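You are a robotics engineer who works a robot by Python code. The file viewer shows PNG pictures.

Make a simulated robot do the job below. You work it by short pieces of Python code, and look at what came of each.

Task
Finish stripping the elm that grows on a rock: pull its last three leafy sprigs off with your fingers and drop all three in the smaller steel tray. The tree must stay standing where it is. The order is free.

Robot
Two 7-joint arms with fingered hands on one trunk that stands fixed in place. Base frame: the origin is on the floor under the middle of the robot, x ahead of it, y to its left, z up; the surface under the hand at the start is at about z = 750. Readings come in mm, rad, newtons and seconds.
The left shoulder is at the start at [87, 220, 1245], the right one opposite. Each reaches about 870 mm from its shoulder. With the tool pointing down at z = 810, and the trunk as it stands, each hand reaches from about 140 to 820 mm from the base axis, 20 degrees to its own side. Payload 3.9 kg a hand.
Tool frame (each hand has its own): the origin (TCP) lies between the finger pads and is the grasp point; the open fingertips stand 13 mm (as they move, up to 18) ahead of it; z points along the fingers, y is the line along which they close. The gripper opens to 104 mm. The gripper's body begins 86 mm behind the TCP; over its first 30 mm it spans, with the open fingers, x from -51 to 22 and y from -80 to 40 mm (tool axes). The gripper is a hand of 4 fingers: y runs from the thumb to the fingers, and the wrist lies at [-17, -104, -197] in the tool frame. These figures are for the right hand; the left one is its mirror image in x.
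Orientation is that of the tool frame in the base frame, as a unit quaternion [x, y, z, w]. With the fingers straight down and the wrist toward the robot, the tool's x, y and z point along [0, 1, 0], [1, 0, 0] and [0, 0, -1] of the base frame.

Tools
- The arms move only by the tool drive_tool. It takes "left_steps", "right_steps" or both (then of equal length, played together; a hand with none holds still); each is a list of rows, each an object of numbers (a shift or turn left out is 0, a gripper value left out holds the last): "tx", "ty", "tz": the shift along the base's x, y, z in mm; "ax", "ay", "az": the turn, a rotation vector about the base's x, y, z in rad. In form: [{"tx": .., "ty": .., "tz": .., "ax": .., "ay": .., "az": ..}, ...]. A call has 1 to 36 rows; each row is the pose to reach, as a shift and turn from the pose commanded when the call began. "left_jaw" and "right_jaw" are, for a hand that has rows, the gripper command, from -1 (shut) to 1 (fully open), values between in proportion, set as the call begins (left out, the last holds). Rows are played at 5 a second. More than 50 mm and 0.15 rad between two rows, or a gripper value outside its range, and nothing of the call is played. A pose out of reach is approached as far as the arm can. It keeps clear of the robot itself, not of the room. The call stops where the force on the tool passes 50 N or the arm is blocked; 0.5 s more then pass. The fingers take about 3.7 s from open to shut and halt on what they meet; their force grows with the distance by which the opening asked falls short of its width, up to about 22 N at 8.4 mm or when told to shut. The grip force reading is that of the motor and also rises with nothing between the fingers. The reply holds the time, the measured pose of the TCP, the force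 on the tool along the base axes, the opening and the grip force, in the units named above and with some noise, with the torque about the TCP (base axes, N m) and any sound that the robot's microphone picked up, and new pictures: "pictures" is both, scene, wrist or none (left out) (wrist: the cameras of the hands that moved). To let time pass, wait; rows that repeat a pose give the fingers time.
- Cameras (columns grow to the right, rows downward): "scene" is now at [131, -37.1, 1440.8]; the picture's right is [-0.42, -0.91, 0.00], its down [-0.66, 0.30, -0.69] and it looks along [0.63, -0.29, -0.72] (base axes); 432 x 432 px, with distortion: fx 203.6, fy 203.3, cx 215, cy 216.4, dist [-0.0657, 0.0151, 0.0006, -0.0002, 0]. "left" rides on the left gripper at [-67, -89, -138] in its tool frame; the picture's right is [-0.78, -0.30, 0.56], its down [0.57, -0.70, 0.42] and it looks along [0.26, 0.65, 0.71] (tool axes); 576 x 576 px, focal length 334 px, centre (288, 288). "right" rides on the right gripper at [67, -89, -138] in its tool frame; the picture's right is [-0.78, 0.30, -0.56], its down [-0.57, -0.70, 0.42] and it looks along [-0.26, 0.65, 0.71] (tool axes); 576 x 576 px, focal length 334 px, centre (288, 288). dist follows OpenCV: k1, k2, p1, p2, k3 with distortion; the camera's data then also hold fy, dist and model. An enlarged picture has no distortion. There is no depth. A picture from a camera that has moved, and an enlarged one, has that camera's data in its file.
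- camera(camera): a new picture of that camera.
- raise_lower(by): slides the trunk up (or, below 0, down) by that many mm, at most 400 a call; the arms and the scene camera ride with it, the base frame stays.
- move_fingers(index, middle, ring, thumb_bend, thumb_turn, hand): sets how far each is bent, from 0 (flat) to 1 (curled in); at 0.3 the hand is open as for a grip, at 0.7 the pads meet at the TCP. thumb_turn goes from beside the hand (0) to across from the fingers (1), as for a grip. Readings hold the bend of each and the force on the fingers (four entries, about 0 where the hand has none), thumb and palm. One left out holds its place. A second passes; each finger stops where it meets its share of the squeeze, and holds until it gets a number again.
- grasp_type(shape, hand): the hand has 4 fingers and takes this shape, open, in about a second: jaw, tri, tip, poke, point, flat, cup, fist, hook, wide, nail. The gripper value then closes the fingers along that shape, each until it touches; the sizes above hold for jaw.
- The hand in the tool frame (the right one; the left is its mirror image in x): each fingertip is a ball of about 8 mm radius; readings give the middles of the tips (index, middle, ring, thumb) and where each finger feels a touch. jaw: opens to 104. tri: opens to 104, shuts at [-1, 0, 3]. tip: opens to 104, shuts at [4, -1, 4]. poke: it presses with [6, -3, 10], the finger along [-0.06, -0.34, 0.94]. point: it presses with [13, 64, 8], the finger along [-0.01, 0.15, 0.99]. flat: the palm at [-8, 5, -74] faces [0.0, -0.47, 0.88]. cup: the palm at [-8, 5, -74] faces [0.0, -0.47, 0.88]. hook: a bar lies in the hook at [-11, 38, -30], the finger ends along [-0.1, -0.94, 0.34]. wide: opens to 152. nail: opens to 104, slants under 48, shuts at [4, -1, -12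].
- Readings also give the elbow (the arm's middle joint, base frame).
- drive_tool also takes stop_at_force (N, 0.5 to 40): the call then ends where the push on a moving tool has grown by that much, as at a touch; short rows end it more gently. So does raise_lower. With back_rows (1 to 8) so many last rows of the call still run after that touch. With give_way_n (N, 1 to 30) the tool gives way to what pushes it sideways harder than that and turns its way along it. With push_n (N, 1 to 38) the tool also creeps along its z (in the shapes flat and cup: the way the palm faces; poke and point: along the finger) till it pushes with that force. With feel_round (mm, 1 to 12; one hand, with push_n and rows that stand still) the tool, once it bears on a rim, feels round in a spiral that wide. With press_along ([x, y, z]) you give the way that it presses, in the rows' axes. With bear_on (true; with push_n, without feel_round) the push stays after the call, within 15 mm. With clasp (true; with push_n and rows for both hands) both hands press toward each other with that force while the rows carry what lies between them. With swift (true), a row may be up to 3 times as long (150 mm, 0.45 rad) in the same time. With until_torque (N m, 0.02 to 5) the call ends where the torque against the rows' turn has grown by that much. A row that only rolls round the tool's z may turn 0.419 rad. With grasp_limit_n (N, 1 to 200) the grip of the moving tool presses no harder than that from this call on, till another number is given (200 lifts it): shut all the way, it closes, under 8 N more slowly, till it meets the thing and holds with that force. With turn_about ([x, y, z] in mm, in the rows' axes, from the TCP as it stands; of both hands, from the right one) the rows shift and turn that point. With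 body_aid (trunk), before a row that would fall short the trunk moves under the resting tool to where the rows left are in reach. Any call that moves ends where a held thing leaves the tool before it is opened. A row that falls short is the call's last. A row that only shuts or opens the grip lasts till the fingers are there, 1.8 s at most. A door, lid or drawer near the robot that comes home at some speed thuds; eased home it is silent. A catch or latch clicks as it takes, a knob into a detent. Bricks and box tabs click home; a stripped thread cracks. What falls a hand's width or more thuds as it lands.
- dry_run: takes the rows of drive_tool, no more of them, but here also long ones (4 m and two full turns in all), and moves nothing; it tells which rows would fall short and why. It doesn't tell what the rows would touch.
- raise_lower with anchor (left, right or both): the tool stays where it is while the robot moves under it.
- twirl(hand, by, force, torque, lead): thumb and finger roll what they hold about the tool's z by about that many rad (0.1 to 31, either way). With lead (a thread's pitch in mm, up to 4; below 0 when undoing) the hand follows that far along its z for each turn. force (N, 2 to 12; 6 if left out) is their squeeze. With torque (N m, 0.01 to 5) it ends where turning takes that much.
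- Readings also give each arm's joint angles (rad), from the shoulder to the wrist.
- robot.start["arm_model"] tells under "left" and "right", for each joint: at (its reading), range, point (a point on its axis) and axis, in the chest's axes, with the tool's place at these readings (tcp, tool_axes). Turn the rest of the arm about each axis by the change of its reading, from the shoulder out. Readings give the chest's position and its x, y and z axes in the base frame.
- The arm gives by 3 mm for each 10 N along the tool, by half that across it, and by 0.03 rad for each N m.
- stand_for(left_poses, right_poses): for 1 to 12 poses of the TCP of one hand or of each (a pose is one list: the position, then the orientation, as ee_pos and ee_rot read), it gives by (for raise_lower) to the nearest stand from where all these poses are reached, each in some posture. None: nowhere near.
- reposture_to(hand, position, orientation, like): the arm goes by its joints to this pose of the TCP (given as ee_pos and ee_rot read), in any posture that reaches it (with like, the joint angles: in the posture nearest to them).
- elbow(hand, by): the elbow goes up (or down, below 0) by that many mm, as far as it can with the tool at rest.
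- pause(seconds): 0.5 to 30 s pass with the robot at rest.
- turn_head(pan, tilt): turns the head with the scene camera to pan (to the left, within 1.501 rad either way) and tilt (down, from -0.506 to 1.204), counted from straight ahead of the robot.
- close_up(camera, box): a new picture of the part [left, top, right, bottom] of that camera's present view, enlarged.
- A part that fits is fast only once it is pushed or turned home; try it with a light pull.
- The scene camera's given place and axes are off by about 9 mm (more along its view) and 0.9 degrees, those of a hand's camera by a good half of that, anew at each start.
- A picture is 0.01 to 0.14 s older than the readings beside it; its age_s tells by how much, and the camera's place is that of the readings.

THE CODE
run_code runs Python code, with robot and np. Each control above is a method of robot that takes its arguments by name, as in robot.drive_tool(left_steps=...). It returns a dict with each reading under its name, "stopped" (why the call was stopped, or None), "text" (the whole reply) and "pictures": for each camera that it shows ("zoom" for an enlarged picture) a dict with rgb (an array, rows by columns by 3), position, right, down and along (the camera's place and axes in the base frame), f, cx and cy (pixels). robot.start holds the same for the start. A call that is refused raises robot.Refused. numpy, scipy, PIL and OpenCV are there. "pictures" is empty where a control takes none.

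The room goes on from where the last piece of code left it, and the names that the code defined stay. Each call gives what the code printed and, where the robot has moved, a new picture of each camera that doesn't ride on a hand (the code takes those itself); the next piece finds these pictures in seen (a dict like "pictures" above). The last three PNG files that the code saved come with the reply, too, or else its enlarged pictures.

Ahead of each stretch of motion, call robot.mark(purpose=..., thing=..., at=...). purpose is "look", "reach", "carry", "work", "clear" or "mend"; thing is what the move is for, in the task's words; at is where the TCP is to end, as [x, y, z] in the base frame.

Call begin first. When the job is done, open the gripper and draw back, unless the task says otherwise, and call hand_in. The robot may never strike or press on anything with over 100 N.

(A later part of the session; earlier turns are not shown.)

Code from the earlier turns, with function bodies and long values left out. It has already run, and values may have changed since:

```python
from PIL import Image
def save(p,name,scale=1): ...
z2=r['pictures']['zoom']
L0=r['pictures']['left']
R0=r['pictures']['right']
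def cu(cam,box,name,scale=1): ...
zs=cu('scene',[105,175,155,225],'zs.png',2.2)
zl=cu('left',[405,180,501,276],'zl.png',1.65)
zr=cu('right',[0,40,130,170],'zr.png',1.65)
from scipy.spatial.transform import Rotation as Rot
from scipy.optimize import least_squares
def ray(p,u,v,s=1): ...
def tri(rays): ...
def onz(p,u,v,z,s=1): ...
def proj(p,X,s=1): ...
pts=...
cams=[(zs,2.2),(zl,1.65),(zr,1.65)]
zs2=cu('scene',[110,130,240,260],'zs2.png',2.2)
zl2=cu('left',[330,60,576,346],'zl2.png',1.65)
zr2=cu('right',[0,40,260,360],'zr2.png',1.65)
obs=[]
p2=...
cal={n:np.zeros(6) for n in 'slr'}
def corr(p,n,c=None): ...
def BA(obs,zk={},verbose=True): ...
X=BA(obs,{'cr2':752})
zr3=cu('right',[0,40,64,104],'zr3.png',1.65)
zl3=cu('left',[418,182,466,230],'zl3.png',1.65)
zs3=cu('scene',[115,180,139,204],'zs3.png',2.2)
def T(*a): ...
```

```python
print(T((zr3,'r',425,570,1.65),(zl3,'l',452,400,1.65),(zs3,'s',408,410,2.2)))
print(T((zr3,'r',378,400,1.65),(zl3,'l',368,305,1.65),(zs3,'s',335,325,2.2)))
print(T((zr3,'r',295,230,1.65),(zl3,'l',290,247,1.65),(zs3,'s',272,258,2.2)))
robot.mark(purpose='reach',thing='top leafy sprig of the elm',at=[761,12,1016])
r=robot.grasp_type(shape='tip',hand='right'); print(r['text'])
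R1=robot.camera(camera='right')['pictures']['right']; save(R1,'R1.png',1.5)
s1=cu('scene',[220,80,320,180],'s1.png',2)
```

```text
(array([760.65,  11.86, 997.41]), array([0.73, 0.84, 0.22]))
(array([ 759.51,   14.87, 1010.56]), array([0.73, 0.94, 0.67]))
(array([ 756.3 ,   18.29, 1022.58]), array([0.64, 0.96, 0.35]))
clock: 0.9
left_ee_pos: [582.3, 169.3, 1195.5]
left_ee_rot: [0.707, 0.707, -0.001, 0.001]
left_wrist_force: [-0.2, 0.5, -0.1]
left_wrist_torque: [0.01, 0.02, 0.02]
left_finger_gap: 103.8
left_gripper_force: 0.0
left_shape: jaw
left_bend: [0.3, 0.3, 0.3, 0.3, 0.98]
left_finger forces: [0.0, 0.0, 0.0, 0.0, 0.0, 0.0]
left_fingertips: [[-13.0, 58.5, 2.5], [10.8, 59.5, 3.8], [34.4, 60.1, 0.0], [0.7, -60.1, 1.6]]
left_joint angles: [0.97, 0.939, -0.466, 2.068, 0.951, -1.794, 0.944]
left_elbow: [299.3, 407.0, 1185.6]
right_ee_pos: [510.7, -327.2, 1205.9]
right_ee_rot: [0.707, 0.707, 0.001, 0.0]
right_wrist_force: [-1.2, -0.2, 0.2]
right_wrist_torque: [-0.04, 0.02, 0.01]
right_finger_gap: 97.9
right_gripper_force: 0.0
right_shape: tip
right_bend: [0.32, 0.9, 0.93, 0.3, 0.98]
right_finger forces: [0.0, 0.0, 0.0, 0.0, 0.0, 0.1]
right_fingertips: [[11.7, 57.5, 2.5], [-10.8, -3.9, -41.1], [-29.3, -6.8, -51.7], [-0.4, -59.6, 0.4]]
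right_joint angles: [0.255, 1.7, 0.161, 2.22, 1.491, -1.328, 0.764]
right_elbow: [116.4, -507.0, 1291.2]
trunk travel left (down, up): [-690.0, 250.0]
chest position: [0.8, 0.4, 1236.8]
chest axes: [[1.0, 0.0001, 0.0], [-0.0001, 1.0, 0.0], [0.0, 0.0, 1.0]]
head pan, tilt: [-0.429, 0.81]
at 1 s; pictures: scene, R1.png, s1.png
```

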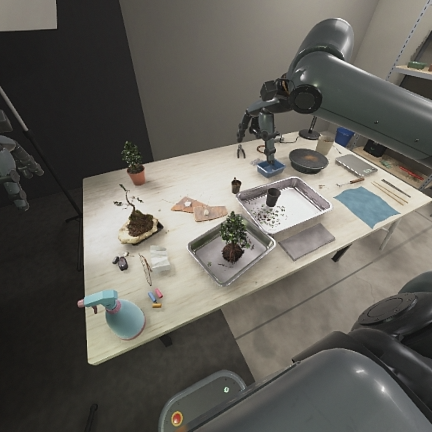

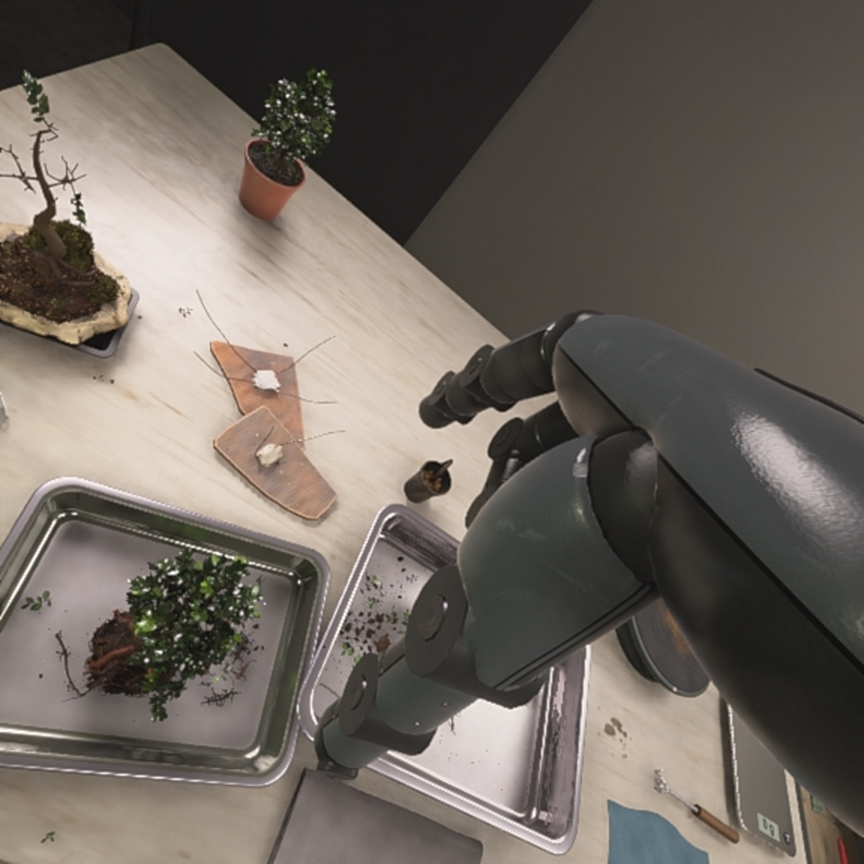

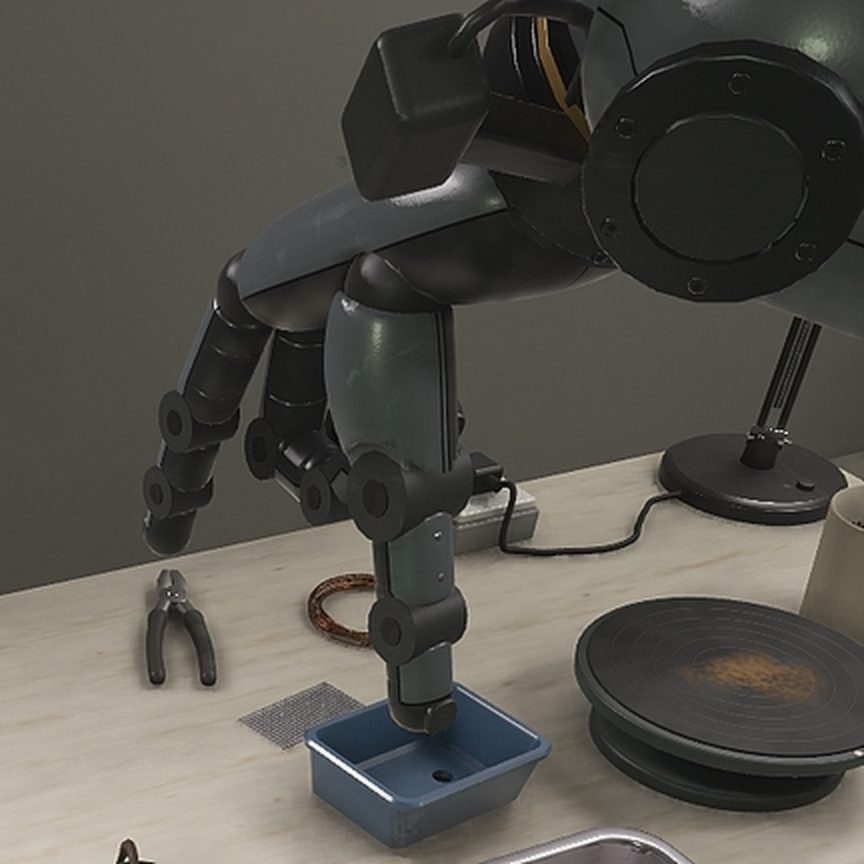

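```python
from scipy.interpolate import CubicSpline
from scipy.spatial.transform import Slerp
from math import comb
R0d=Rot.from_matrix(np.array([[0,1,0],[1,0,0],[0,0,-1]]).T)
cmd={h:[np.array(robot.start[h+'_ee_pos'],float),R0d] for h in('left','right')}
PIN={'right':np.array([3.7,-.5,3.5]),'left':np.array([-3.7,-.5,3.5])}
def ori(yaw=0,roll=0,pitch=0): # roll about base x, pitch about y, then yaw
    return Rot.from_euler('xyz',[roll,pitch,yaw],degrees=True)*R0d
def tcp(h,P,R): return np.array(P,float)-R.apply(PIN[h])
def rows(h,ctrl,R1=None,step=42,n=None,ease=True,ang=.12):
    p0,Ra=cmd[h]; R1=Ra if R1 is None else R1
    C=np.array([p0]+[np.array(c,float) for c in ctrl]); m=len(C)-1
    t=np.linspace(0,1,400); B=sum(comb(m,i)*(t**i*(1-t)**(m-i))[:,None]*C[i] for i in range(m+1))
    s=np.r_[0,np.cumsum(np.linalg.norm(np.diff(B,axis=0),axis=1))]+t*1e-6
    rv=(R1*Ra.inv()).as_rotvec(); k=1.4 if ease else 1
    if n is None: n=int(max(2,np.ceil(k*s[-1]/step),np.ceil(k*np.linalg.norm(rv)/ang)))
    u=np.arange(1,n+1)/n
    if ease: u=.3*u+.7*(.5-.5*np.cos(np.pi*u))
    out=[]
    for a in u:
        d=np.array([np.interp(a*s[-1],s,B[:,j]) for j in range(3)])-p0; w=rv*a
        out.append(dict(zip(['tx','ty','tz','ax','ay','az'],map(float,np.r_[d,w]))))
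    return out
def show(r,h):
    print('t',r['clock'],'stopped',r['stopped'])
    for k in('ee_pos','ee_rot','wrist_force','wrist_torque','finger_gap','gripper_force','finger forces','fingertips'): print(' ',h,k,r[h+'_'+k])
    for l in r['text'].split('\n'):
        if not l.startswith(('left_','right_','clock','trunk','chest axes','head')) or 'touch' in l: print('  >',l)
def play(pictures=None,**kw):
    r=robot.drive_tool(**kw) if pictures is None else robot.drive_tool(pictures=pictures,**kw)
    for h in('left','right'):
        st=kw.get(h+'_steps')
        if st:
            if r['stopped']: cmd[h]=[np.array(r[h+'_ee_pos'],float),Rot.from_quat(r[h+'_ee_rot'])]
            else:
                e=st[-1]; cmd[h]=[cmd[h][0]+[e.get(k,0) for k in('tx','ty','tz')],Rot.from_rotvec([e.get(k,0) for k in('ax','ay','az')])*cmd[h][1]]
            show(r,h); print('  cmd',cmd[h][0])
    return r
Rt=ori(yaw=22)
Ptop=np.array([759.3,15.2,1012]); dtop=np.array([-.17,.2,.96])
pre=tcp('right',Ptop+[-5,0,48],Rt)
st=rows('right',[[690,-90,1180],pre],Rt)
print(len(st),robot.dry_run(right_steps=st)['text'])
print(robot.dry_run(right_steps=rows('right',[tcp('right',Ptop,Rt)],Rt))['text'])
```

```text
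16 every row is in reach
right fingertips at the last pose, as now bent (base frame): [[805.0, 46.0, 1061.0], [756.0, 1.0, 1105.0], [761.0, -18.0, 1115.0], [700.0, -10.0, 1063.0]]
every row is in reach
right fingertips at the last pose, as now bent (base frame): [[810.0, 46.0, 1013.0], [761.0, 1.0, 1057.0], [766.0, -18.0, 1067.0], [705.0, -10.0, 1015.0]]
at 1 s; pictures: scene
```

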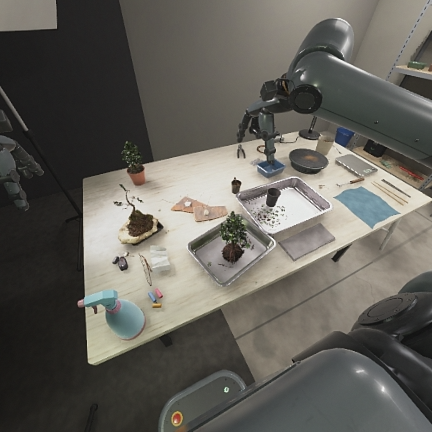

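```python
robot.mark(purpose='reach',thing='top leafy sprig of the elm',at=tcp('right',Ptop,Rt).tolist())
r=play(right_steps=st,right_jaw=-0.35); rA=r
R2=robot.camera(camera='right')['pictures']['right']; save(R2,'R2.png',1.5)
ar=cu('right',[160,280,400,520],'ar.png',1.65)
as_=cu('scene',[90,150,160,220],'as.png',2.2)
al=cu('left',[370,130,510,270],'al.png',1.65)
```

```text
t 4.6 stopped None
  right ee_pos [756.6, 14.2, 1063.4]
  right ee_rot [0.559, 0.829, -0.002, 0.0]
  right wrist_force [0.6, 0.6, 0.5]
  right wrist_torque [0.02, 0.01, 0.03]
  right finger_gap 32.3
  right gripper_force 0.1
  right finger forces [0.0, 0.0, 0.0, 0.0, 0.1, 0.0]
  right fingertips [[8.9, 22.7, 4.0], [-10.4, -3.7, -45.8], [-29.7, -6.4, -53.7], [-0.1, -25.4, 2.8]]
  > right joints allow a turn about the tool's z of: [1.047, -0.524]
  > chest position: [0.1, 0.6, 1237.7]
  cmd [ 756.15   11.96 1063.5 ]
at 5 s; pictures: scene, ar.png, as.png, al.png
```

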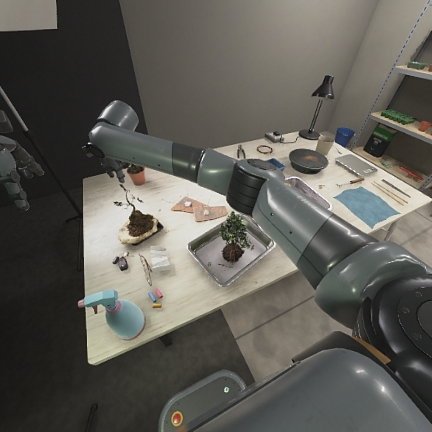

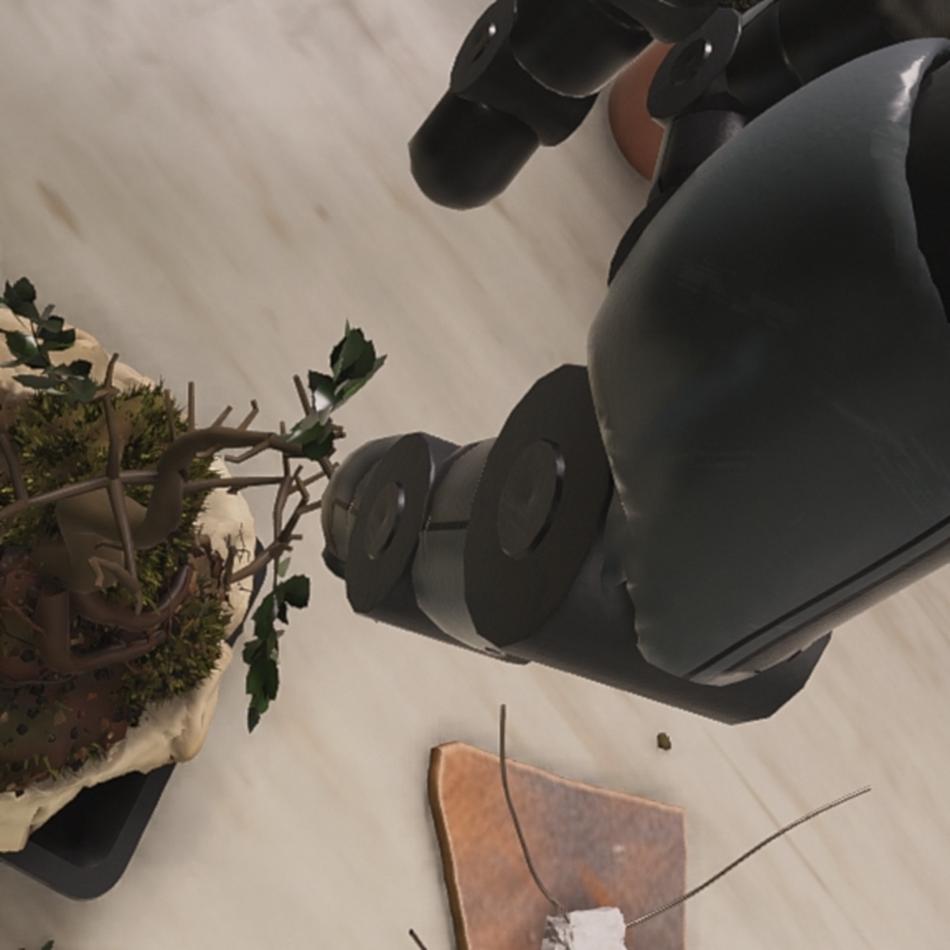

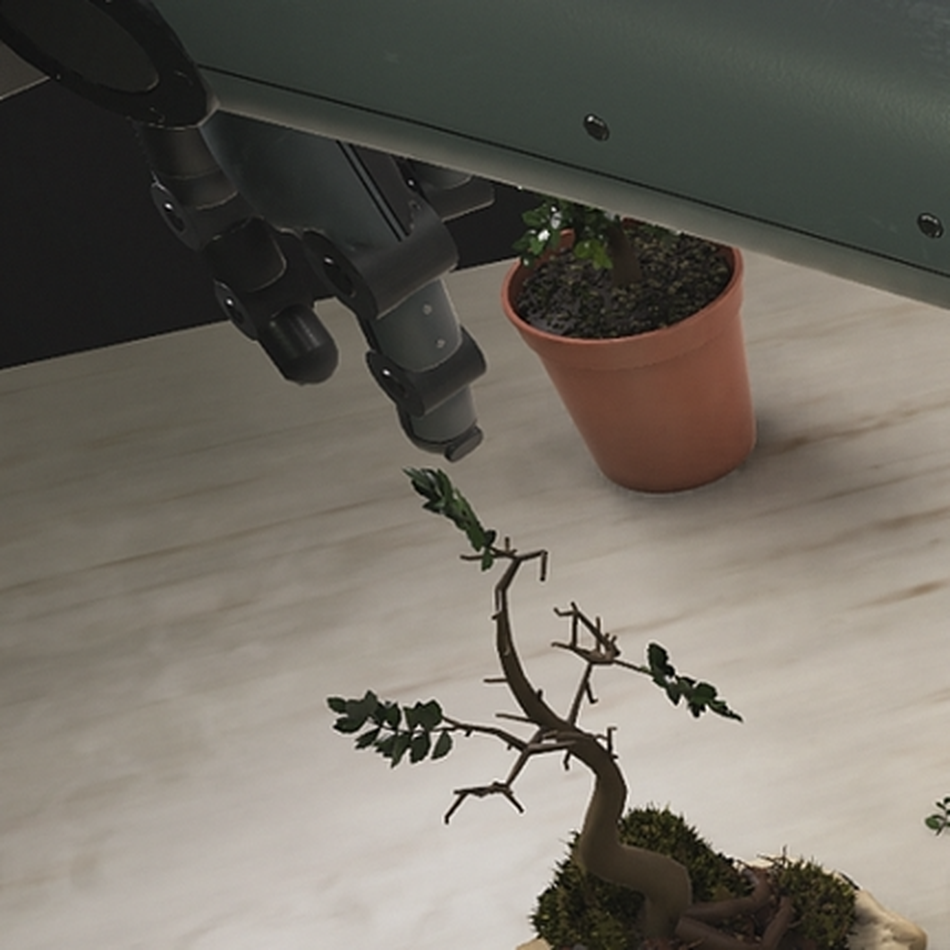

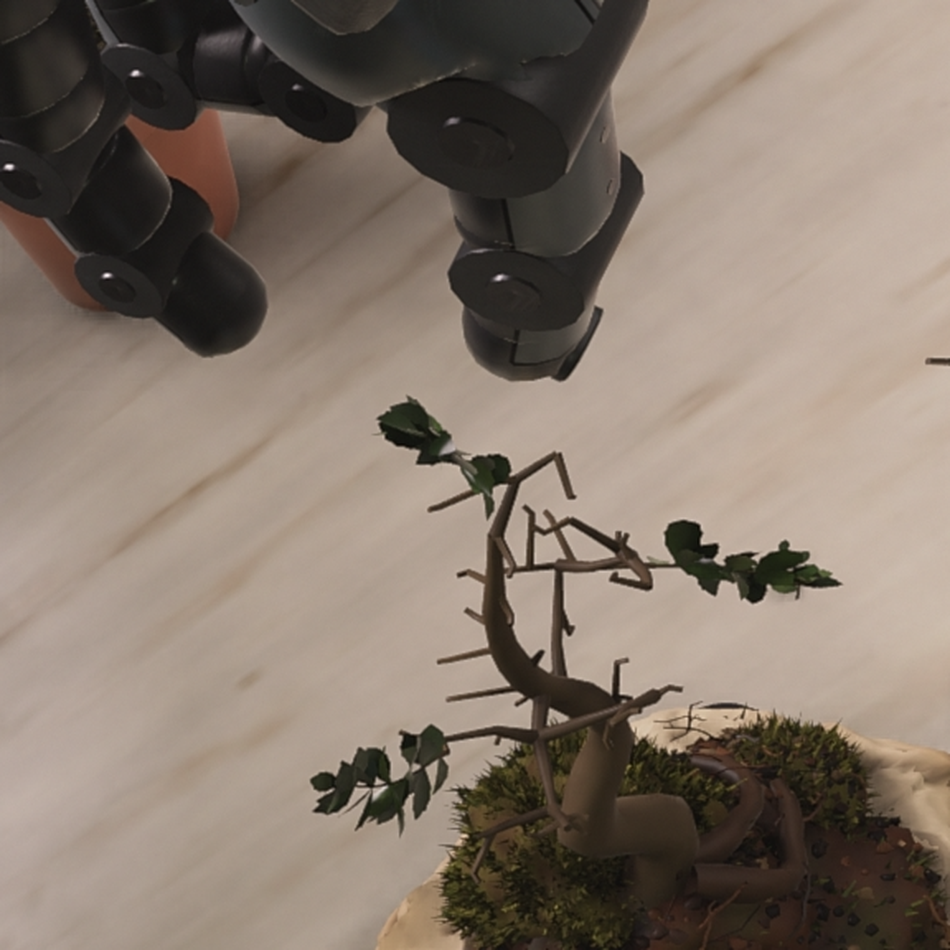

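```python
from PIL import ImageDraw
def tips(r,h):
    return np.array(r[h+'_ee_pos'])+Rot.from_quat(r[h+'_ee_rot']).apply(np.array(r[h+'_fingertips']))
def overlay(p,n,s,name,P=[],balls=[],rad=8):
    q=corr(p,n); im=Image.fromarray(p['rgb'].astype(np.uint8)); im=im.resize((int(im.width*s),int(im.height*s)),Image.LANCZOS); d=ImageDraw.Draw(im)
    for x in P:
        u,v=proj(q,x,s); d.ellipse([u-3,v-3,u+3,v+3],outline='red')
    for x in balls:
        x=np.array(x); w=x-q['position']; w/=np.linalg.norm(w); a=np.cross(w,[0,0,1.]);a/=np.linalg.norm(a);b=np.cross(w,a)
        d.line([tuple(proj(q,x+rad*(np.cos(t)*a+np.sin(t)*b),s)) for t in np.linspace(0,2*np.pi,40)],fill='cyan')
        print(name,'ball',proj(q,x,s))
    im.save(name)
r=robot.close_up(camera='right',box=[140,340,268,468]); ar2=r['pictures']['zoom']; print(r.keys())
rr=r if 'right_ee_pos' in r else rA
show(rr,'right'); tp=tips(rr,'right'); print(tp)
overlay(ar2,'r',1.65,'o0.png',list(X.values()))
overlay(as_,'s',2.2,'o2.png',list(X.values()),tp[[0,3]])
overlay(al,'l',1.65,'o3.png',list(X.values()),tp[[0,3]])
overlay(ar,'r',1.65,'o1.png',list(X.values()),tp[[0,3]])
print(ar['position'],ar2['position'],as_['position'],zs['position'],al['position'],zl['position'])
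```

```text
dict_keys(['stopped', 'text', '4.50 times; it has an f, cx and cy of its own', 'pictures'])
t 4.6 stopped None
  right ee_pos [756.6, 14.2, 1063.4]
  right ee_rot [0.559, 0.829, -0.002, 0.0]
  right wrist_force [0.6, 0.6, 0.5]
  right wrist_torque [0.02, 0.01, 0.03]
  right finger_gap 32.3
  right gripper_force 0.1
  right finger forces [0.0, 0.0, 0.0, 0.0, 0.1, 0.0]
  right fingertips [[8.9, 22.7, 4.0], [-10.4, -3.7, -45.8], [-29.7, -6.4, -53.7], [-0.1, -25.4, 2.8]]
  > right joints allow a turn about the tool's z of: [1.047, -0.524]
  > chest position: [0.1, 0.6, 1237.7]
[[ 774.3    30.95 1059.3 ]
 [ 757.17    3.32 1109.24]
 [ 761.92  -15.56 1117.19]
 [ 733.08    4.58 1060.68]]
o2.png ball [320.92 344.79]
o2.png ball [451.7  404.48]
o3.png ball [229.61 281.41]
o3.png ball [535.72 288.33]
o1.png ball [490.76 137.16]
o1.png ball [433.34 477.64]
[ 646.3   43.2 1201.2] [ 646.3   43.2 1201.2] [ 131.1  -36.8 1441.5] [ 131.   -37.1 1440.8] [ 493.9  101.5 1333.8] [ 493.8  101.4 1333.9]
at 5 s; pictures: o2.png, o3.png, o1.png
```

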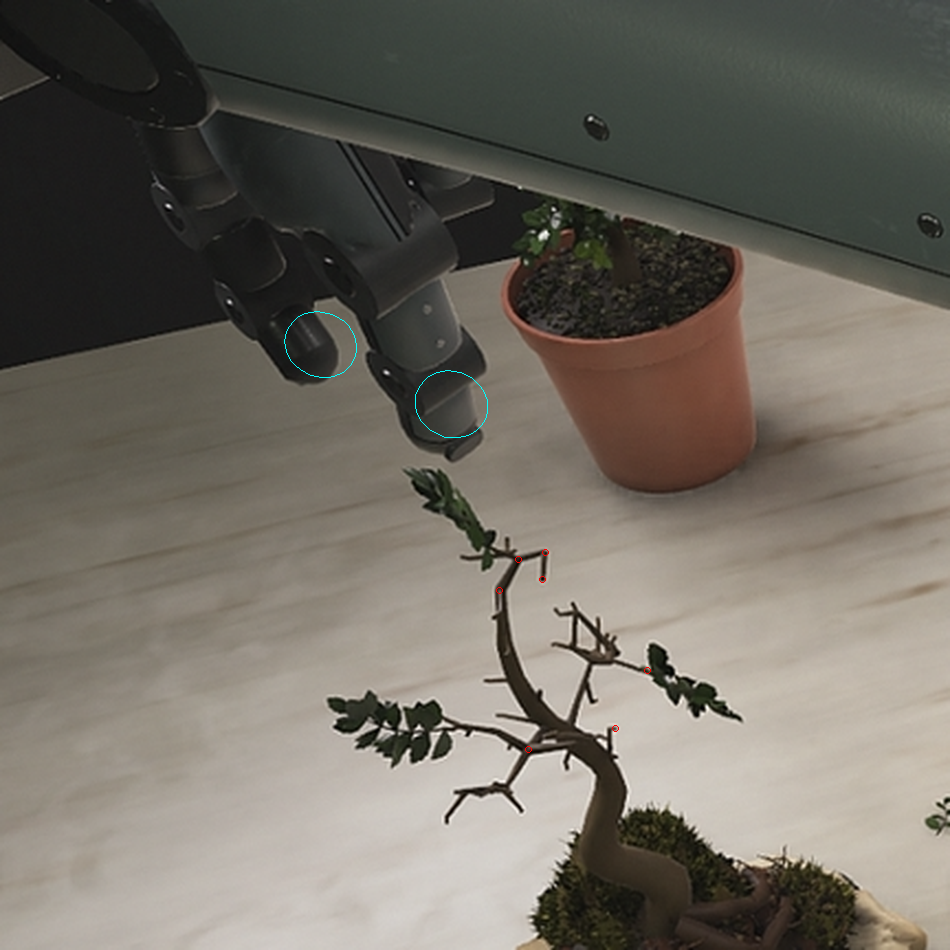

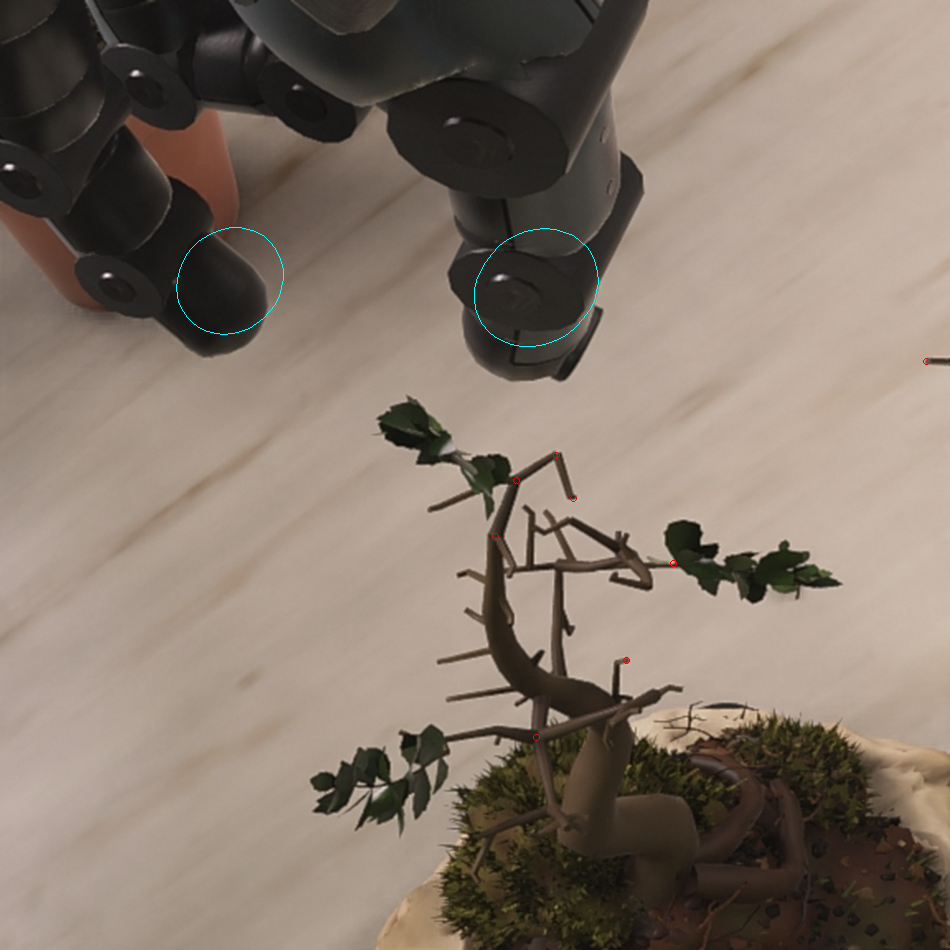

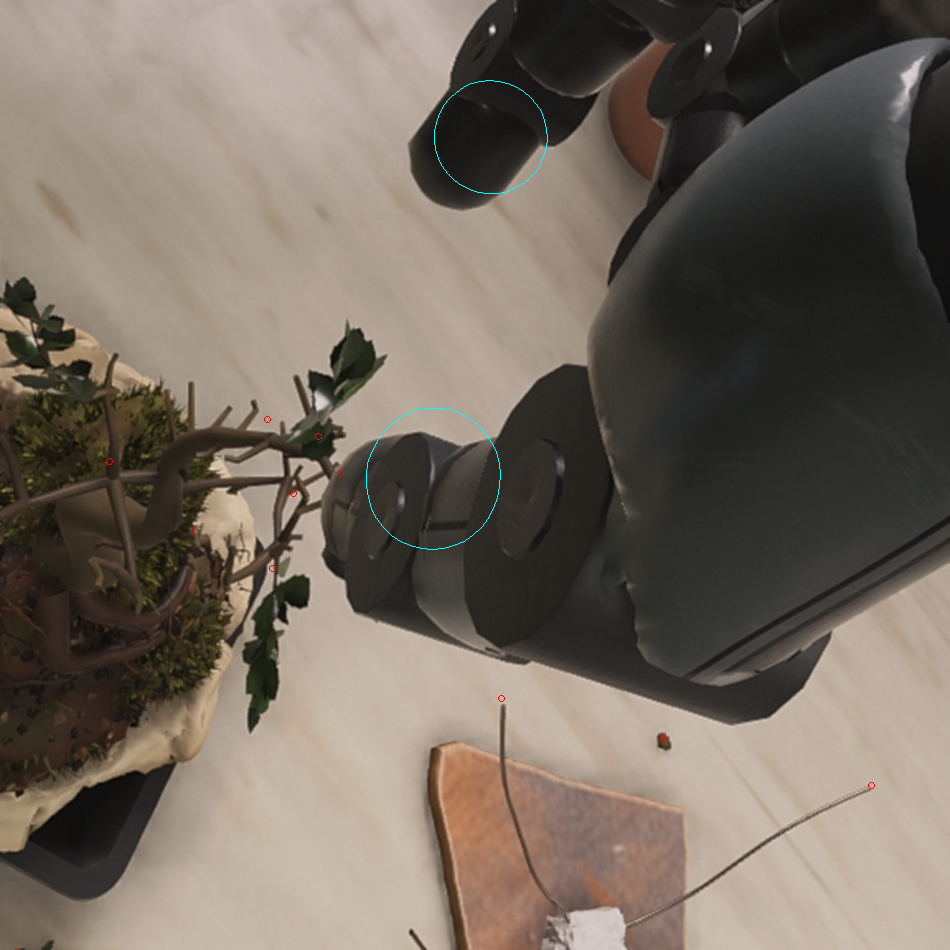

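View /workdir/runs/start0/o0.png

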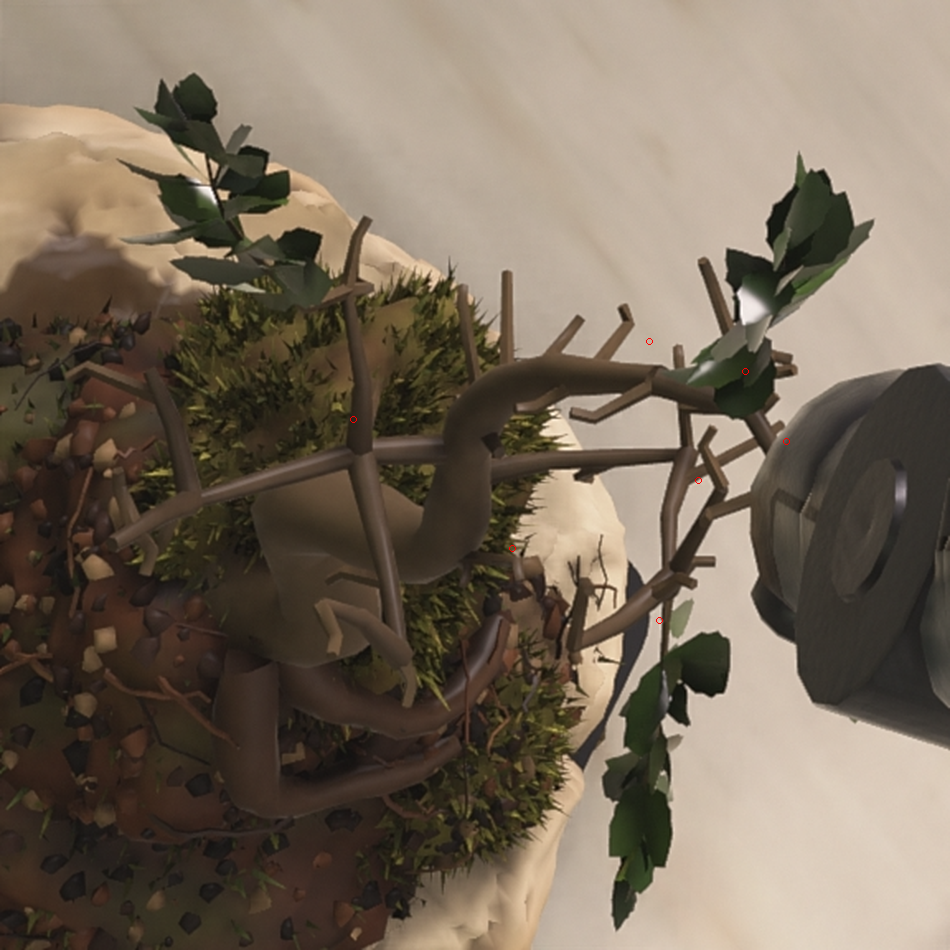

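```python
obs+= [('w1','r',ar,503,706,1.65),('w2','r',ar,870,790,1.65),('cr1','r',ar,664,741,1.65),('i','r',ar2,362,454,1.65),('e','r',ar2,657,380,1.65),('k','r',ar2,518,579,1.65),
('e2','r',ar2,572,414,1.65),('e2','s',zs,394,390,2.2),('e2','l',zl,393,346,1.65),('e2','r',zr,140,364,1.65),
('d','r',ar2,703,260,1.65),('d','s',zs,350,304,2.2),('d','l',zl,277,249,1.65),
('IDX','r',ar,461,157,1.65),('IDX','s',as_,307,353,2.2),('IDX','l',al,215,305,1.65)]
obs=[o for o in obs if o[0]!='R_base']
X=BA(obs,{'cr2':752}); print(tp)
print(T((al,'l',521,322,1.65),(as_,'s',438,420,2.2),(ar,'r',388,505,1.65)))
```

```text
s [-0.39 -8.33  2.92] [-0.36  0.6  -0.07]
l [ 2.75  3.67 -1.52] [ 0.01 -0.15  0.19]
r [ 1.54 -2.86  3.17] [-0.09  0.33 -0.13]
IDX [ 768.21   32.85 1061.52] [0.74 0.64 0.6 ]
a [751.11  -0.6  991.29] [0.23 0.18 0.12]
b [758.72  -3.28 993.84] [0.13 0.18 0.3 ]
c [760.13   3.73 992.95] [0.09 0.06 0.08]
cr1 [ 928.17 -217.61  752.8 ] [0.23 0.51 0.16 0.45]
cr2 [729.02 -97.61 755.68] [0.33 0.33 0.28]
cr3 [721.28 -82.55 755.04] [0.15 0.34 0.2 ]
d [764.57  17.15 994.5 ] [0.11 0.08 0.09]
e [757.96  10.81 986.24] [0.23 0.1  0.14 0.01]
e2 [750.81  13.81 983.6 ] [0.34 0.75 0.3  0.19]
i [751.67  18.93 936.61] [0.42 0.15 0.14 0.27]
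k [760.1   -3.71 928.34] [0.16 0.19 0.3  0.02]
w1 [ 832.44 -111.75  851.17] [0.17 0.16 0.13 0.17]
w2 [ 951.6  -266.86  808.7 ] [0.29 0.2  0.16 0.09]
w3 [ 871.45 -322.33  786.29] [0.07 0.07]
w4 [ 826.69 -348.62  799.74] [0.4 0.4]
w5 [ 757.89 -269.66  820.37] [0.34 0.34]
[[ 774.3    30.95 1059.3 ]
 [ 757.17    3.32 1109.24]
 [ 761.92  -15.56 1117.19]
 [ 733.08    4.58 1060.68]]
(array([ 727.8 ,    7.21, 1061.08]), array([0.46, 0.48, 0.67]))
at 5 s; pictures: none, as the robot has not moved
```

```python
def BA(obs,known={},verbose=True):
    names=sorted(set(o[0] for o in obs))
    X0=[known[k] if k in known else tri([ray(o[2],*o[3:6]) for o in obs if o[0]==k])[0] for k in names]
    def f(x):
        cs={n:x[6*i:6*i+6] for i,n in enumerate('slr')}; X=dict(zip(names,x[18:].reshape(-1,3)))
        res=[]
        for k,n,p,u,v,s in obs:
            o,d=ray(corr(p,n,cs[n]),u,v,s); res+=list(np.cross(X[k]-o,d)/0.6)
        for n,(a,b) in zip('slr',[(6,.009),(3.5,.005),(3.5,.005)]): res+=list(cs[n][:3]/a)+list(cs[n][3:]/b)
        for k,z in known.items(): res+=list((X[k]-z)/.6)
        return np.array(res)
    s=least_squares(f,np.r_[np.zeros(18),np.ravel(X0)],x_scale=np.r_[np.tile([1,1,1,.002,.002,.002],3),np.ones(3*len(names))])
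    for i,n in enumerate('slr'): cal[n]=s.x[6*i:6*i+6]
    X=dict(zip(names,s.x[18:].reshape(-1,3)))
    e=np.linalg.norm(s.fun[:3*len(obs)].reshape(-1,3),axis=1)*.6
    if verbose:
        for n in 'slr': print(n,cal[n][:3],np.degrees(cal[n][3:]))
        for k in names: print(k,X[k],np.array([e[i] for i,o in enumerate(obs) if o[0]==k]), X[k]-known[k] if k in known else '')
    return X
obs+=[('THB','l',al,521,322,1.65),('THB','s',as_,438,420,2.2),('THB','r',ar,388,505,1.65)]
known={'IDX':tp[0],'THB':tp[3]}
X=BA(obs,known)
def sprigs():
    print('top')
    print(T((zr3,'r',425,570,1.65),(zl3,'l',452,400,1.65),(zs3,'s',408,410,2.2)))
    print(T((zr3,'r',378,400,1.65),(zl3,'l',368,305,1.65),(zs3,'s',335,325,2.2)))
    print(T((zr3,'r',295,230,1.65),(zl3,'l',290,247,1.65),(zs3,'s',272,258,2.2)))
    print(T((zr3,'r',246,93,1.65),(zl3,'l',140,196,1.65),(zs3,'s',203,213,2.2),(ar2,'r',874,220,1.65)))
    print('tips',T((al,'l',521,322,1.65),(as_,'s',438,420,2.2),(ar,'r',388,505,1.65)),T((al,'l',215,305,1.65),(as_,'s',307,353,2.2),(ar,'r',461,157,1.65)))
sprigs()
overlay(L0,'l',1.65,'o1.png',[],tips(robot.start,'left'))
overlay(R0,'r',1.65,'o2.png',[],tips(robot.start,'right'))
```

```text
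s [ 0.21 -9.49  4.17] [-0.23  0.65 -0.05]
l [ 2.63  1.05 -0.72] [ 0.13 -0.17  0.13]
r [ 5.27 -3.32  5.4 ] [-0.06  0.41 -0.14]
IDX [ 774.45   30.77 1059.64] [0.64 0.67 0.47] [ 0.15 -0.17  0.33]
THB [ 732.76    4.87 1060.35] [0.29 0.26 0.7 ] [-0.33  0.29 -0.34]
a [756.02  -2.88 990.27] [0.22 0.19 0.17] 
b [763.67  -5.58 992.85] [0.17 0.22 0.37] 
c [765.1    1.47 991.95] [0.07 0.05 0.02] 
cr1 [ 934.18 -221.3   751.28] [0.23 0.42 0.31 0.51] 
cr2 [ 733.89 -100.59  753.99] [0.33 0.23 0.32] 
cr3 [726.24 -85.46 753.11] [0.08 0.26 0.19] 
d [769.77  14.93 993.3 ] [0.04 0.03 0.03] 
e [762.98   8.57 985.18] [0.24 0.12 0.19 0.1 ] 
e2 [755.78  11.59 982.52] [0.39 0.77 0.25 0.21] 
i [756.69  16.71 935.29] [0.39 0.2  0.18 0.28] 
k [765.15  -6.08 927.06] [0.16 0.25 0.33 0.02] 
w1 [ 837.87 -114.8   849.84] [0.16 0.16 0.15 0.22] 
w2 [ 957.57 -270.74  807.61] [0.29 0.25 0.31 0.01] 
w3 [ 876.84 -326.38  785.12] [0.08 0.08] 
w4 [ 831.97 -352.79  798.46] [0.42 0.42] 
w5 [ 763.   -273.43  818.82] [0.31 0.31] 
top
(array([764.13,   7.74, 997.9 ]), array([1.06, 1.12, 0.24]))
(array([ 762.94,   10.77, 1011.06]), array([1.05, 1.23, 0.7 ]))
(array([ 759.7 ,   14.19, 1023.07]), array([1.01, 1.25, 0.3 ]))
(array([ 761.22,   17.46, 1030.97]), array([0.55, 2.4 , 1.8 , 4.45]))
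tips (array([ 732.6 ,    4.97, 1060.28]), array([0.4 , 0.34, 0.51])) (array([ 773.7 ,   30.77, 1060.46]), array([0.51, 0.53, 0.61]))
o1.png ball [450.4  442.86]
o1.png ball [406.19 478.17]
o1.png ball [356.71 506.7 ]
o1.png ball [533.46 788.85]
o2.png ball [483.07 450.74]
o2.png ball [527.24 481.9 ]
o2.png ball [579.25 514.84]
o2.png ball [386.97 808.77]
at 5 s; pictures: o1.png, o2.png
```

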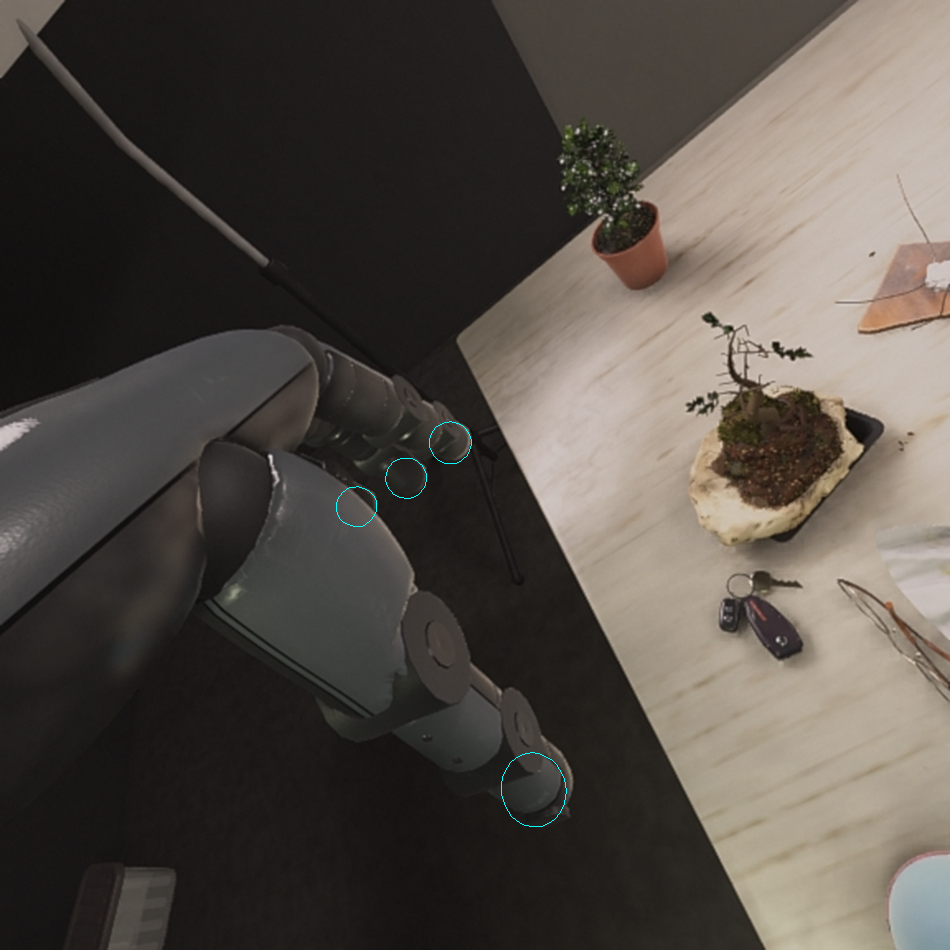

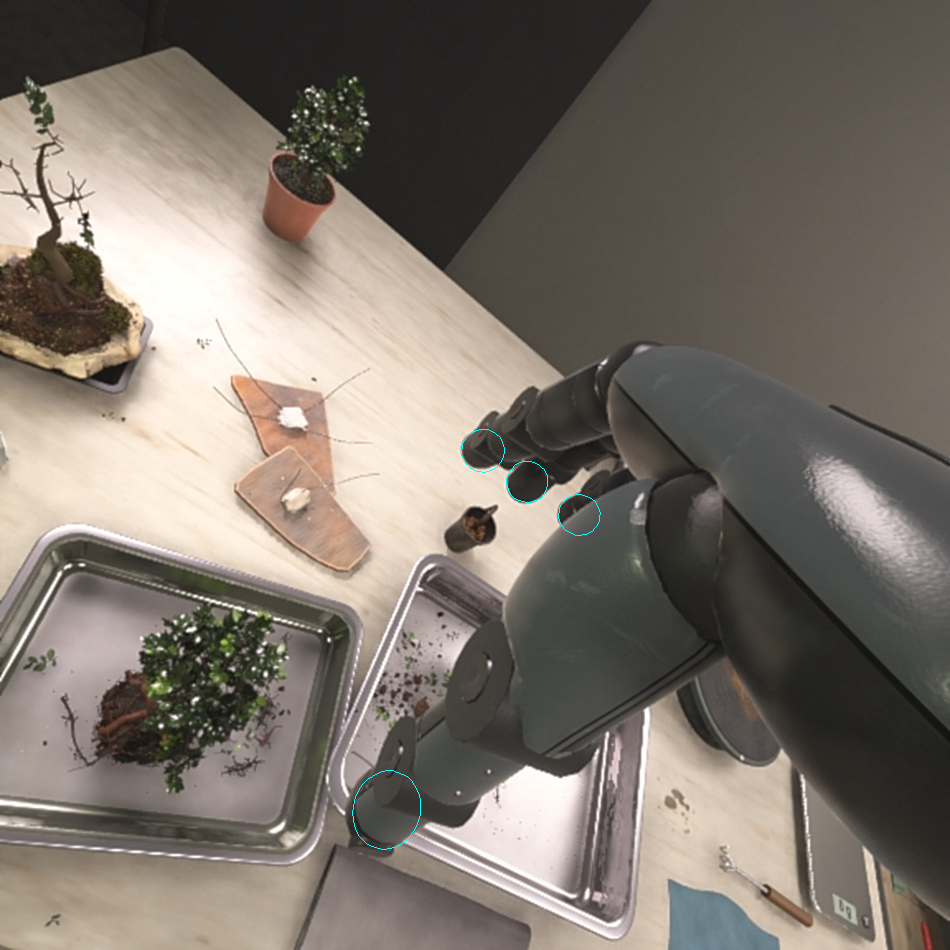

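```python
print(T((zr,'r',188,200,1.65),(zl,'l',316,172,1.65),(zs,'s',345,243,2.2),(ar2,'r',775,300,1.65)))
Ptop=np.array([763.6,11.3,1012.5])
g=tcp('right',Ptop,Rt)
robot.mark(purpose='reach',thing='top leafy sprig of the elm',at=g.tolist())
r=play(right_steps=rows('right',[g+[0,-.5,22],g+[0,-.7,0]],n=5)); rB=r
tp=tips(r,'right'); print(tp, (tp[0]+tp[3])/2)
br=cu('right',[200,290,340,430],'br.png',1.65)
bs=cu('scene',[100,165,150,215],'bs.png',2.2)
bl=cu('left',[385,150,495,260],'bl.png',1.65)
for p,n,s in((br,'r',1.65),(bs,'s',2.2),(bl,'l',1.65)): overlay(p,n,s,'o_'+n+'.png',[Ptop,(tp[0]+tp[3])/2],tp[[0,3]])
```

```text
(array([ 763.01,   10.48, 1010.89]), array([0.93, 1.35, 0.74, 0.14]))
t 6.0 stopped None
  right ee_pos [765.0, 8.3, 1014.8]
  right ee_rot [0.559, 0.829, -0.001, 0.001]
  right wrist_force [0.3, -0.3, 0.0]
  right wrist_torque [-0.03, 0.0, -0.05]
  right finger_gap 32.3
  right gripper_force 0.0
  right finger forces [0.0, 0.0, 0.0, 0.0, 0.1, 0.1]
  right fingertips [[8.9, 22.7, 4.0], [-10.4, -3.7, -45.8], [-29.7, -6.4, -53.7], [-0.1, -25.4, 2.8]]
  > right joints allow a turn about the tool's z of: [0.873, -0.524]
  > chest position: [0.1, 0.5, 1237.7]
  cmd [ 765.45    7.36 1016.  ]
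[[ 782.71   25.05 1010.76]
 [ 765.44   -2.6  1060.63]
 [ 770.17  -21.48 1068.59]
 [ 741.49   -1.32 1012.01]] [ 762.1    11.86 1011.39]
o_r.png ball [508.93 191.67]
o_r.png ball [397.92 789.28]
o_s.png ball [353.02 395.72]
o_s.png ball [529.52 480.82]
o_l.png ball [263.65 396.94]
o_l.png ball [622.41 425.22]
at 6 s; pictures: scene, o_r.png, o_s.png, o_l.png
```

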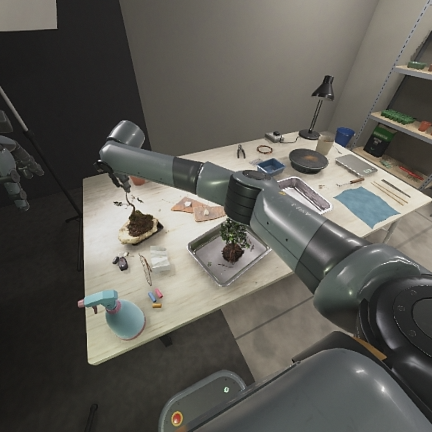

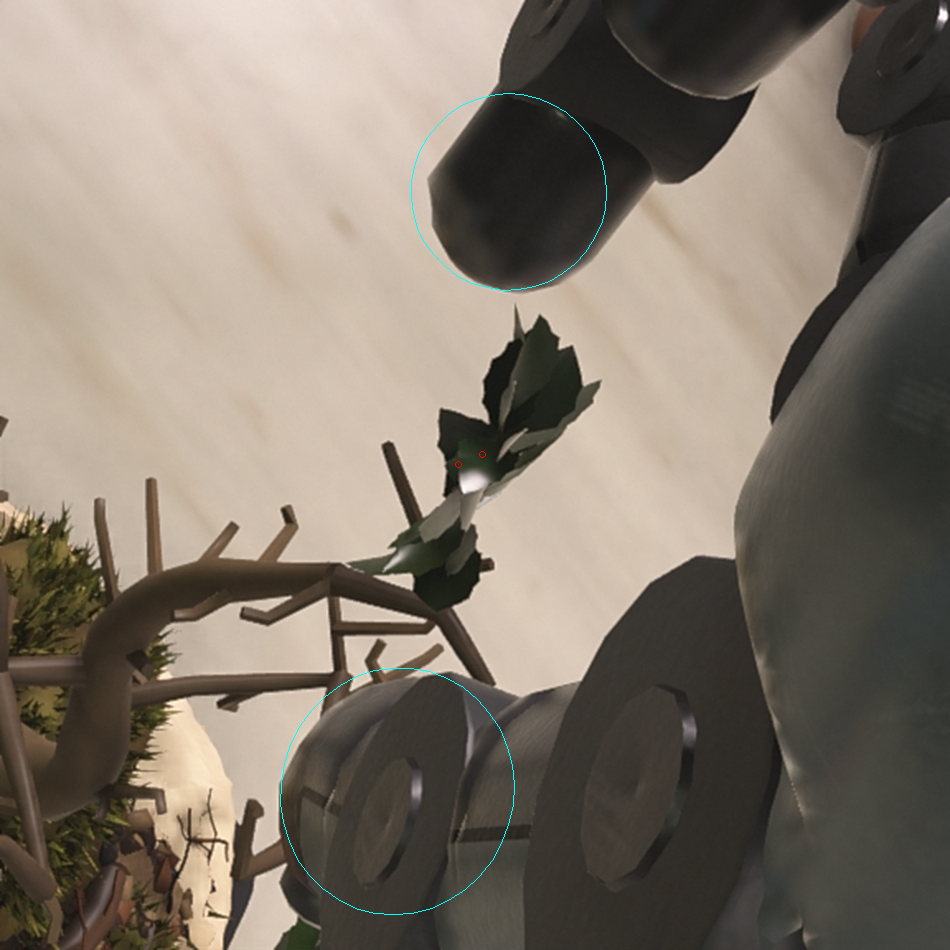

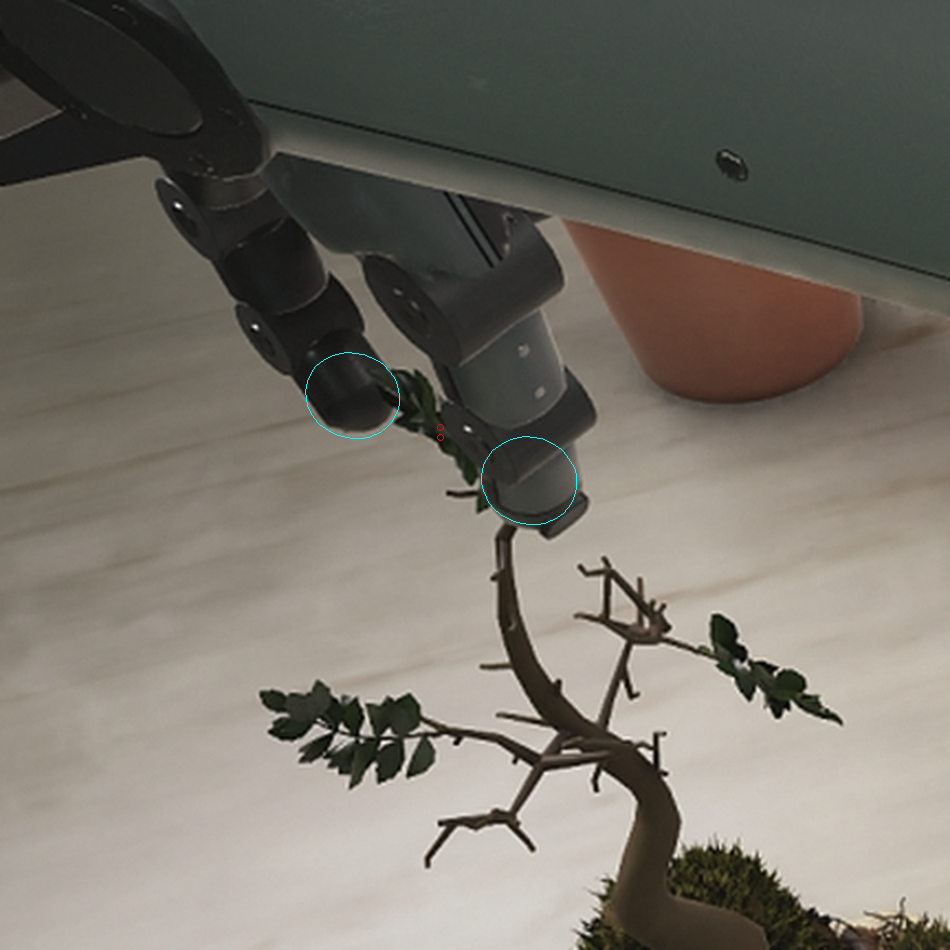

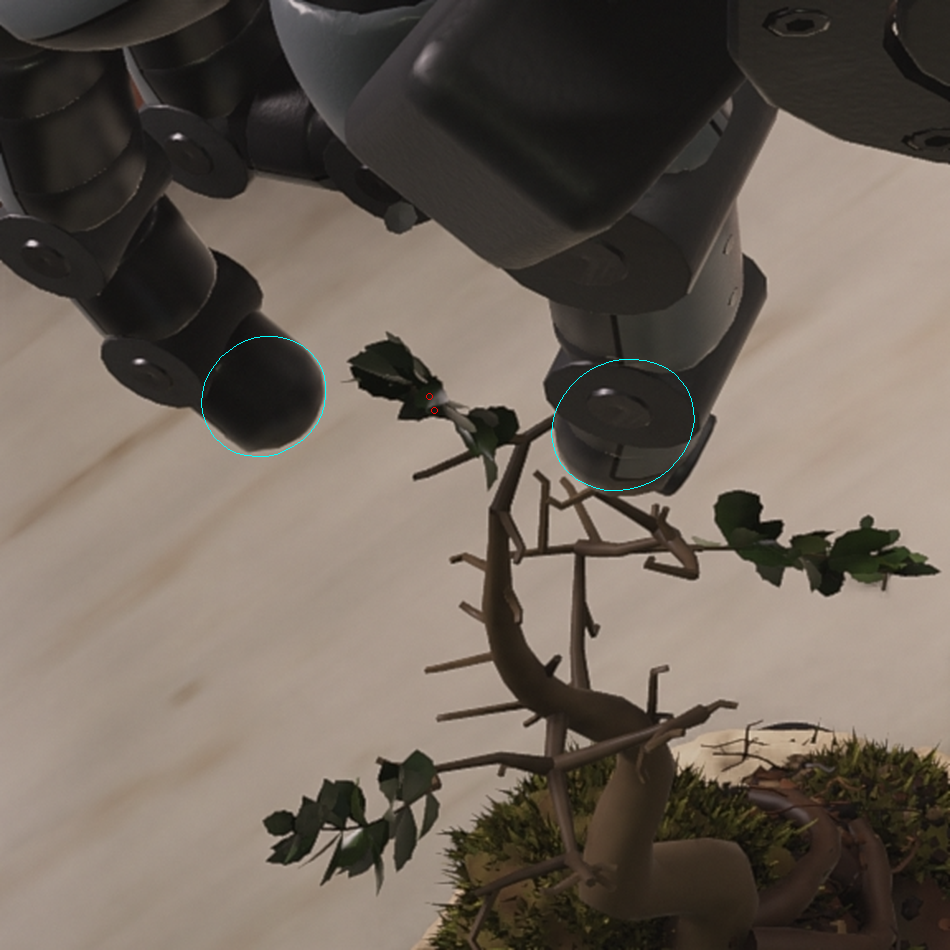

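```python
r=play(right_steps=[dict(tx=0.3,ty=-0.4)]*6,right_jaw=-1,grasp_limit_n=12)
def trio():
    cu('right',[200,290,340,430],'br.png',1.4)
    cu('scene',[100,165,180,245],'bs.png',2)
    cu('left',[385,150,495,260],'bl.png',1.4)
trio()
```

```text
t 8.4 stopped None
  right ee_pos [765.3, 6.7, 1015.1]
  right ee_rot [0.559, 0.829, -0.001, 0.001]
  right wrist_force [0.6, -0.5, 0.6]
  right wrist_torque [0.01, -0.03, 0.02]
  right finger_gap 8.7
  right gripper_force 5.2
  right finger forces [3.9, 0.0, 0.0, 0.0, 4.0, 0.0]
  right fingertips [[8.2, 11.0, 4.2], [-10.5, -2.9, -55.5], [-29.6, -6.2, -62.6], [-1.2, -8.7, 2.1]]
  > right_touch: [[5.4, 6.3, 2.5], -, -, [3.0, -3.7, 4.5]]
  > right joints allow a turn about the tool's z of: [0.873, -0.524]
  > chest position: [0.2, 0.4, 1237.7]
  cmd [ 765.75    6.96 1016.  ]
at 8 s; pictures: scene, br.png, bs.png, bl.png
```

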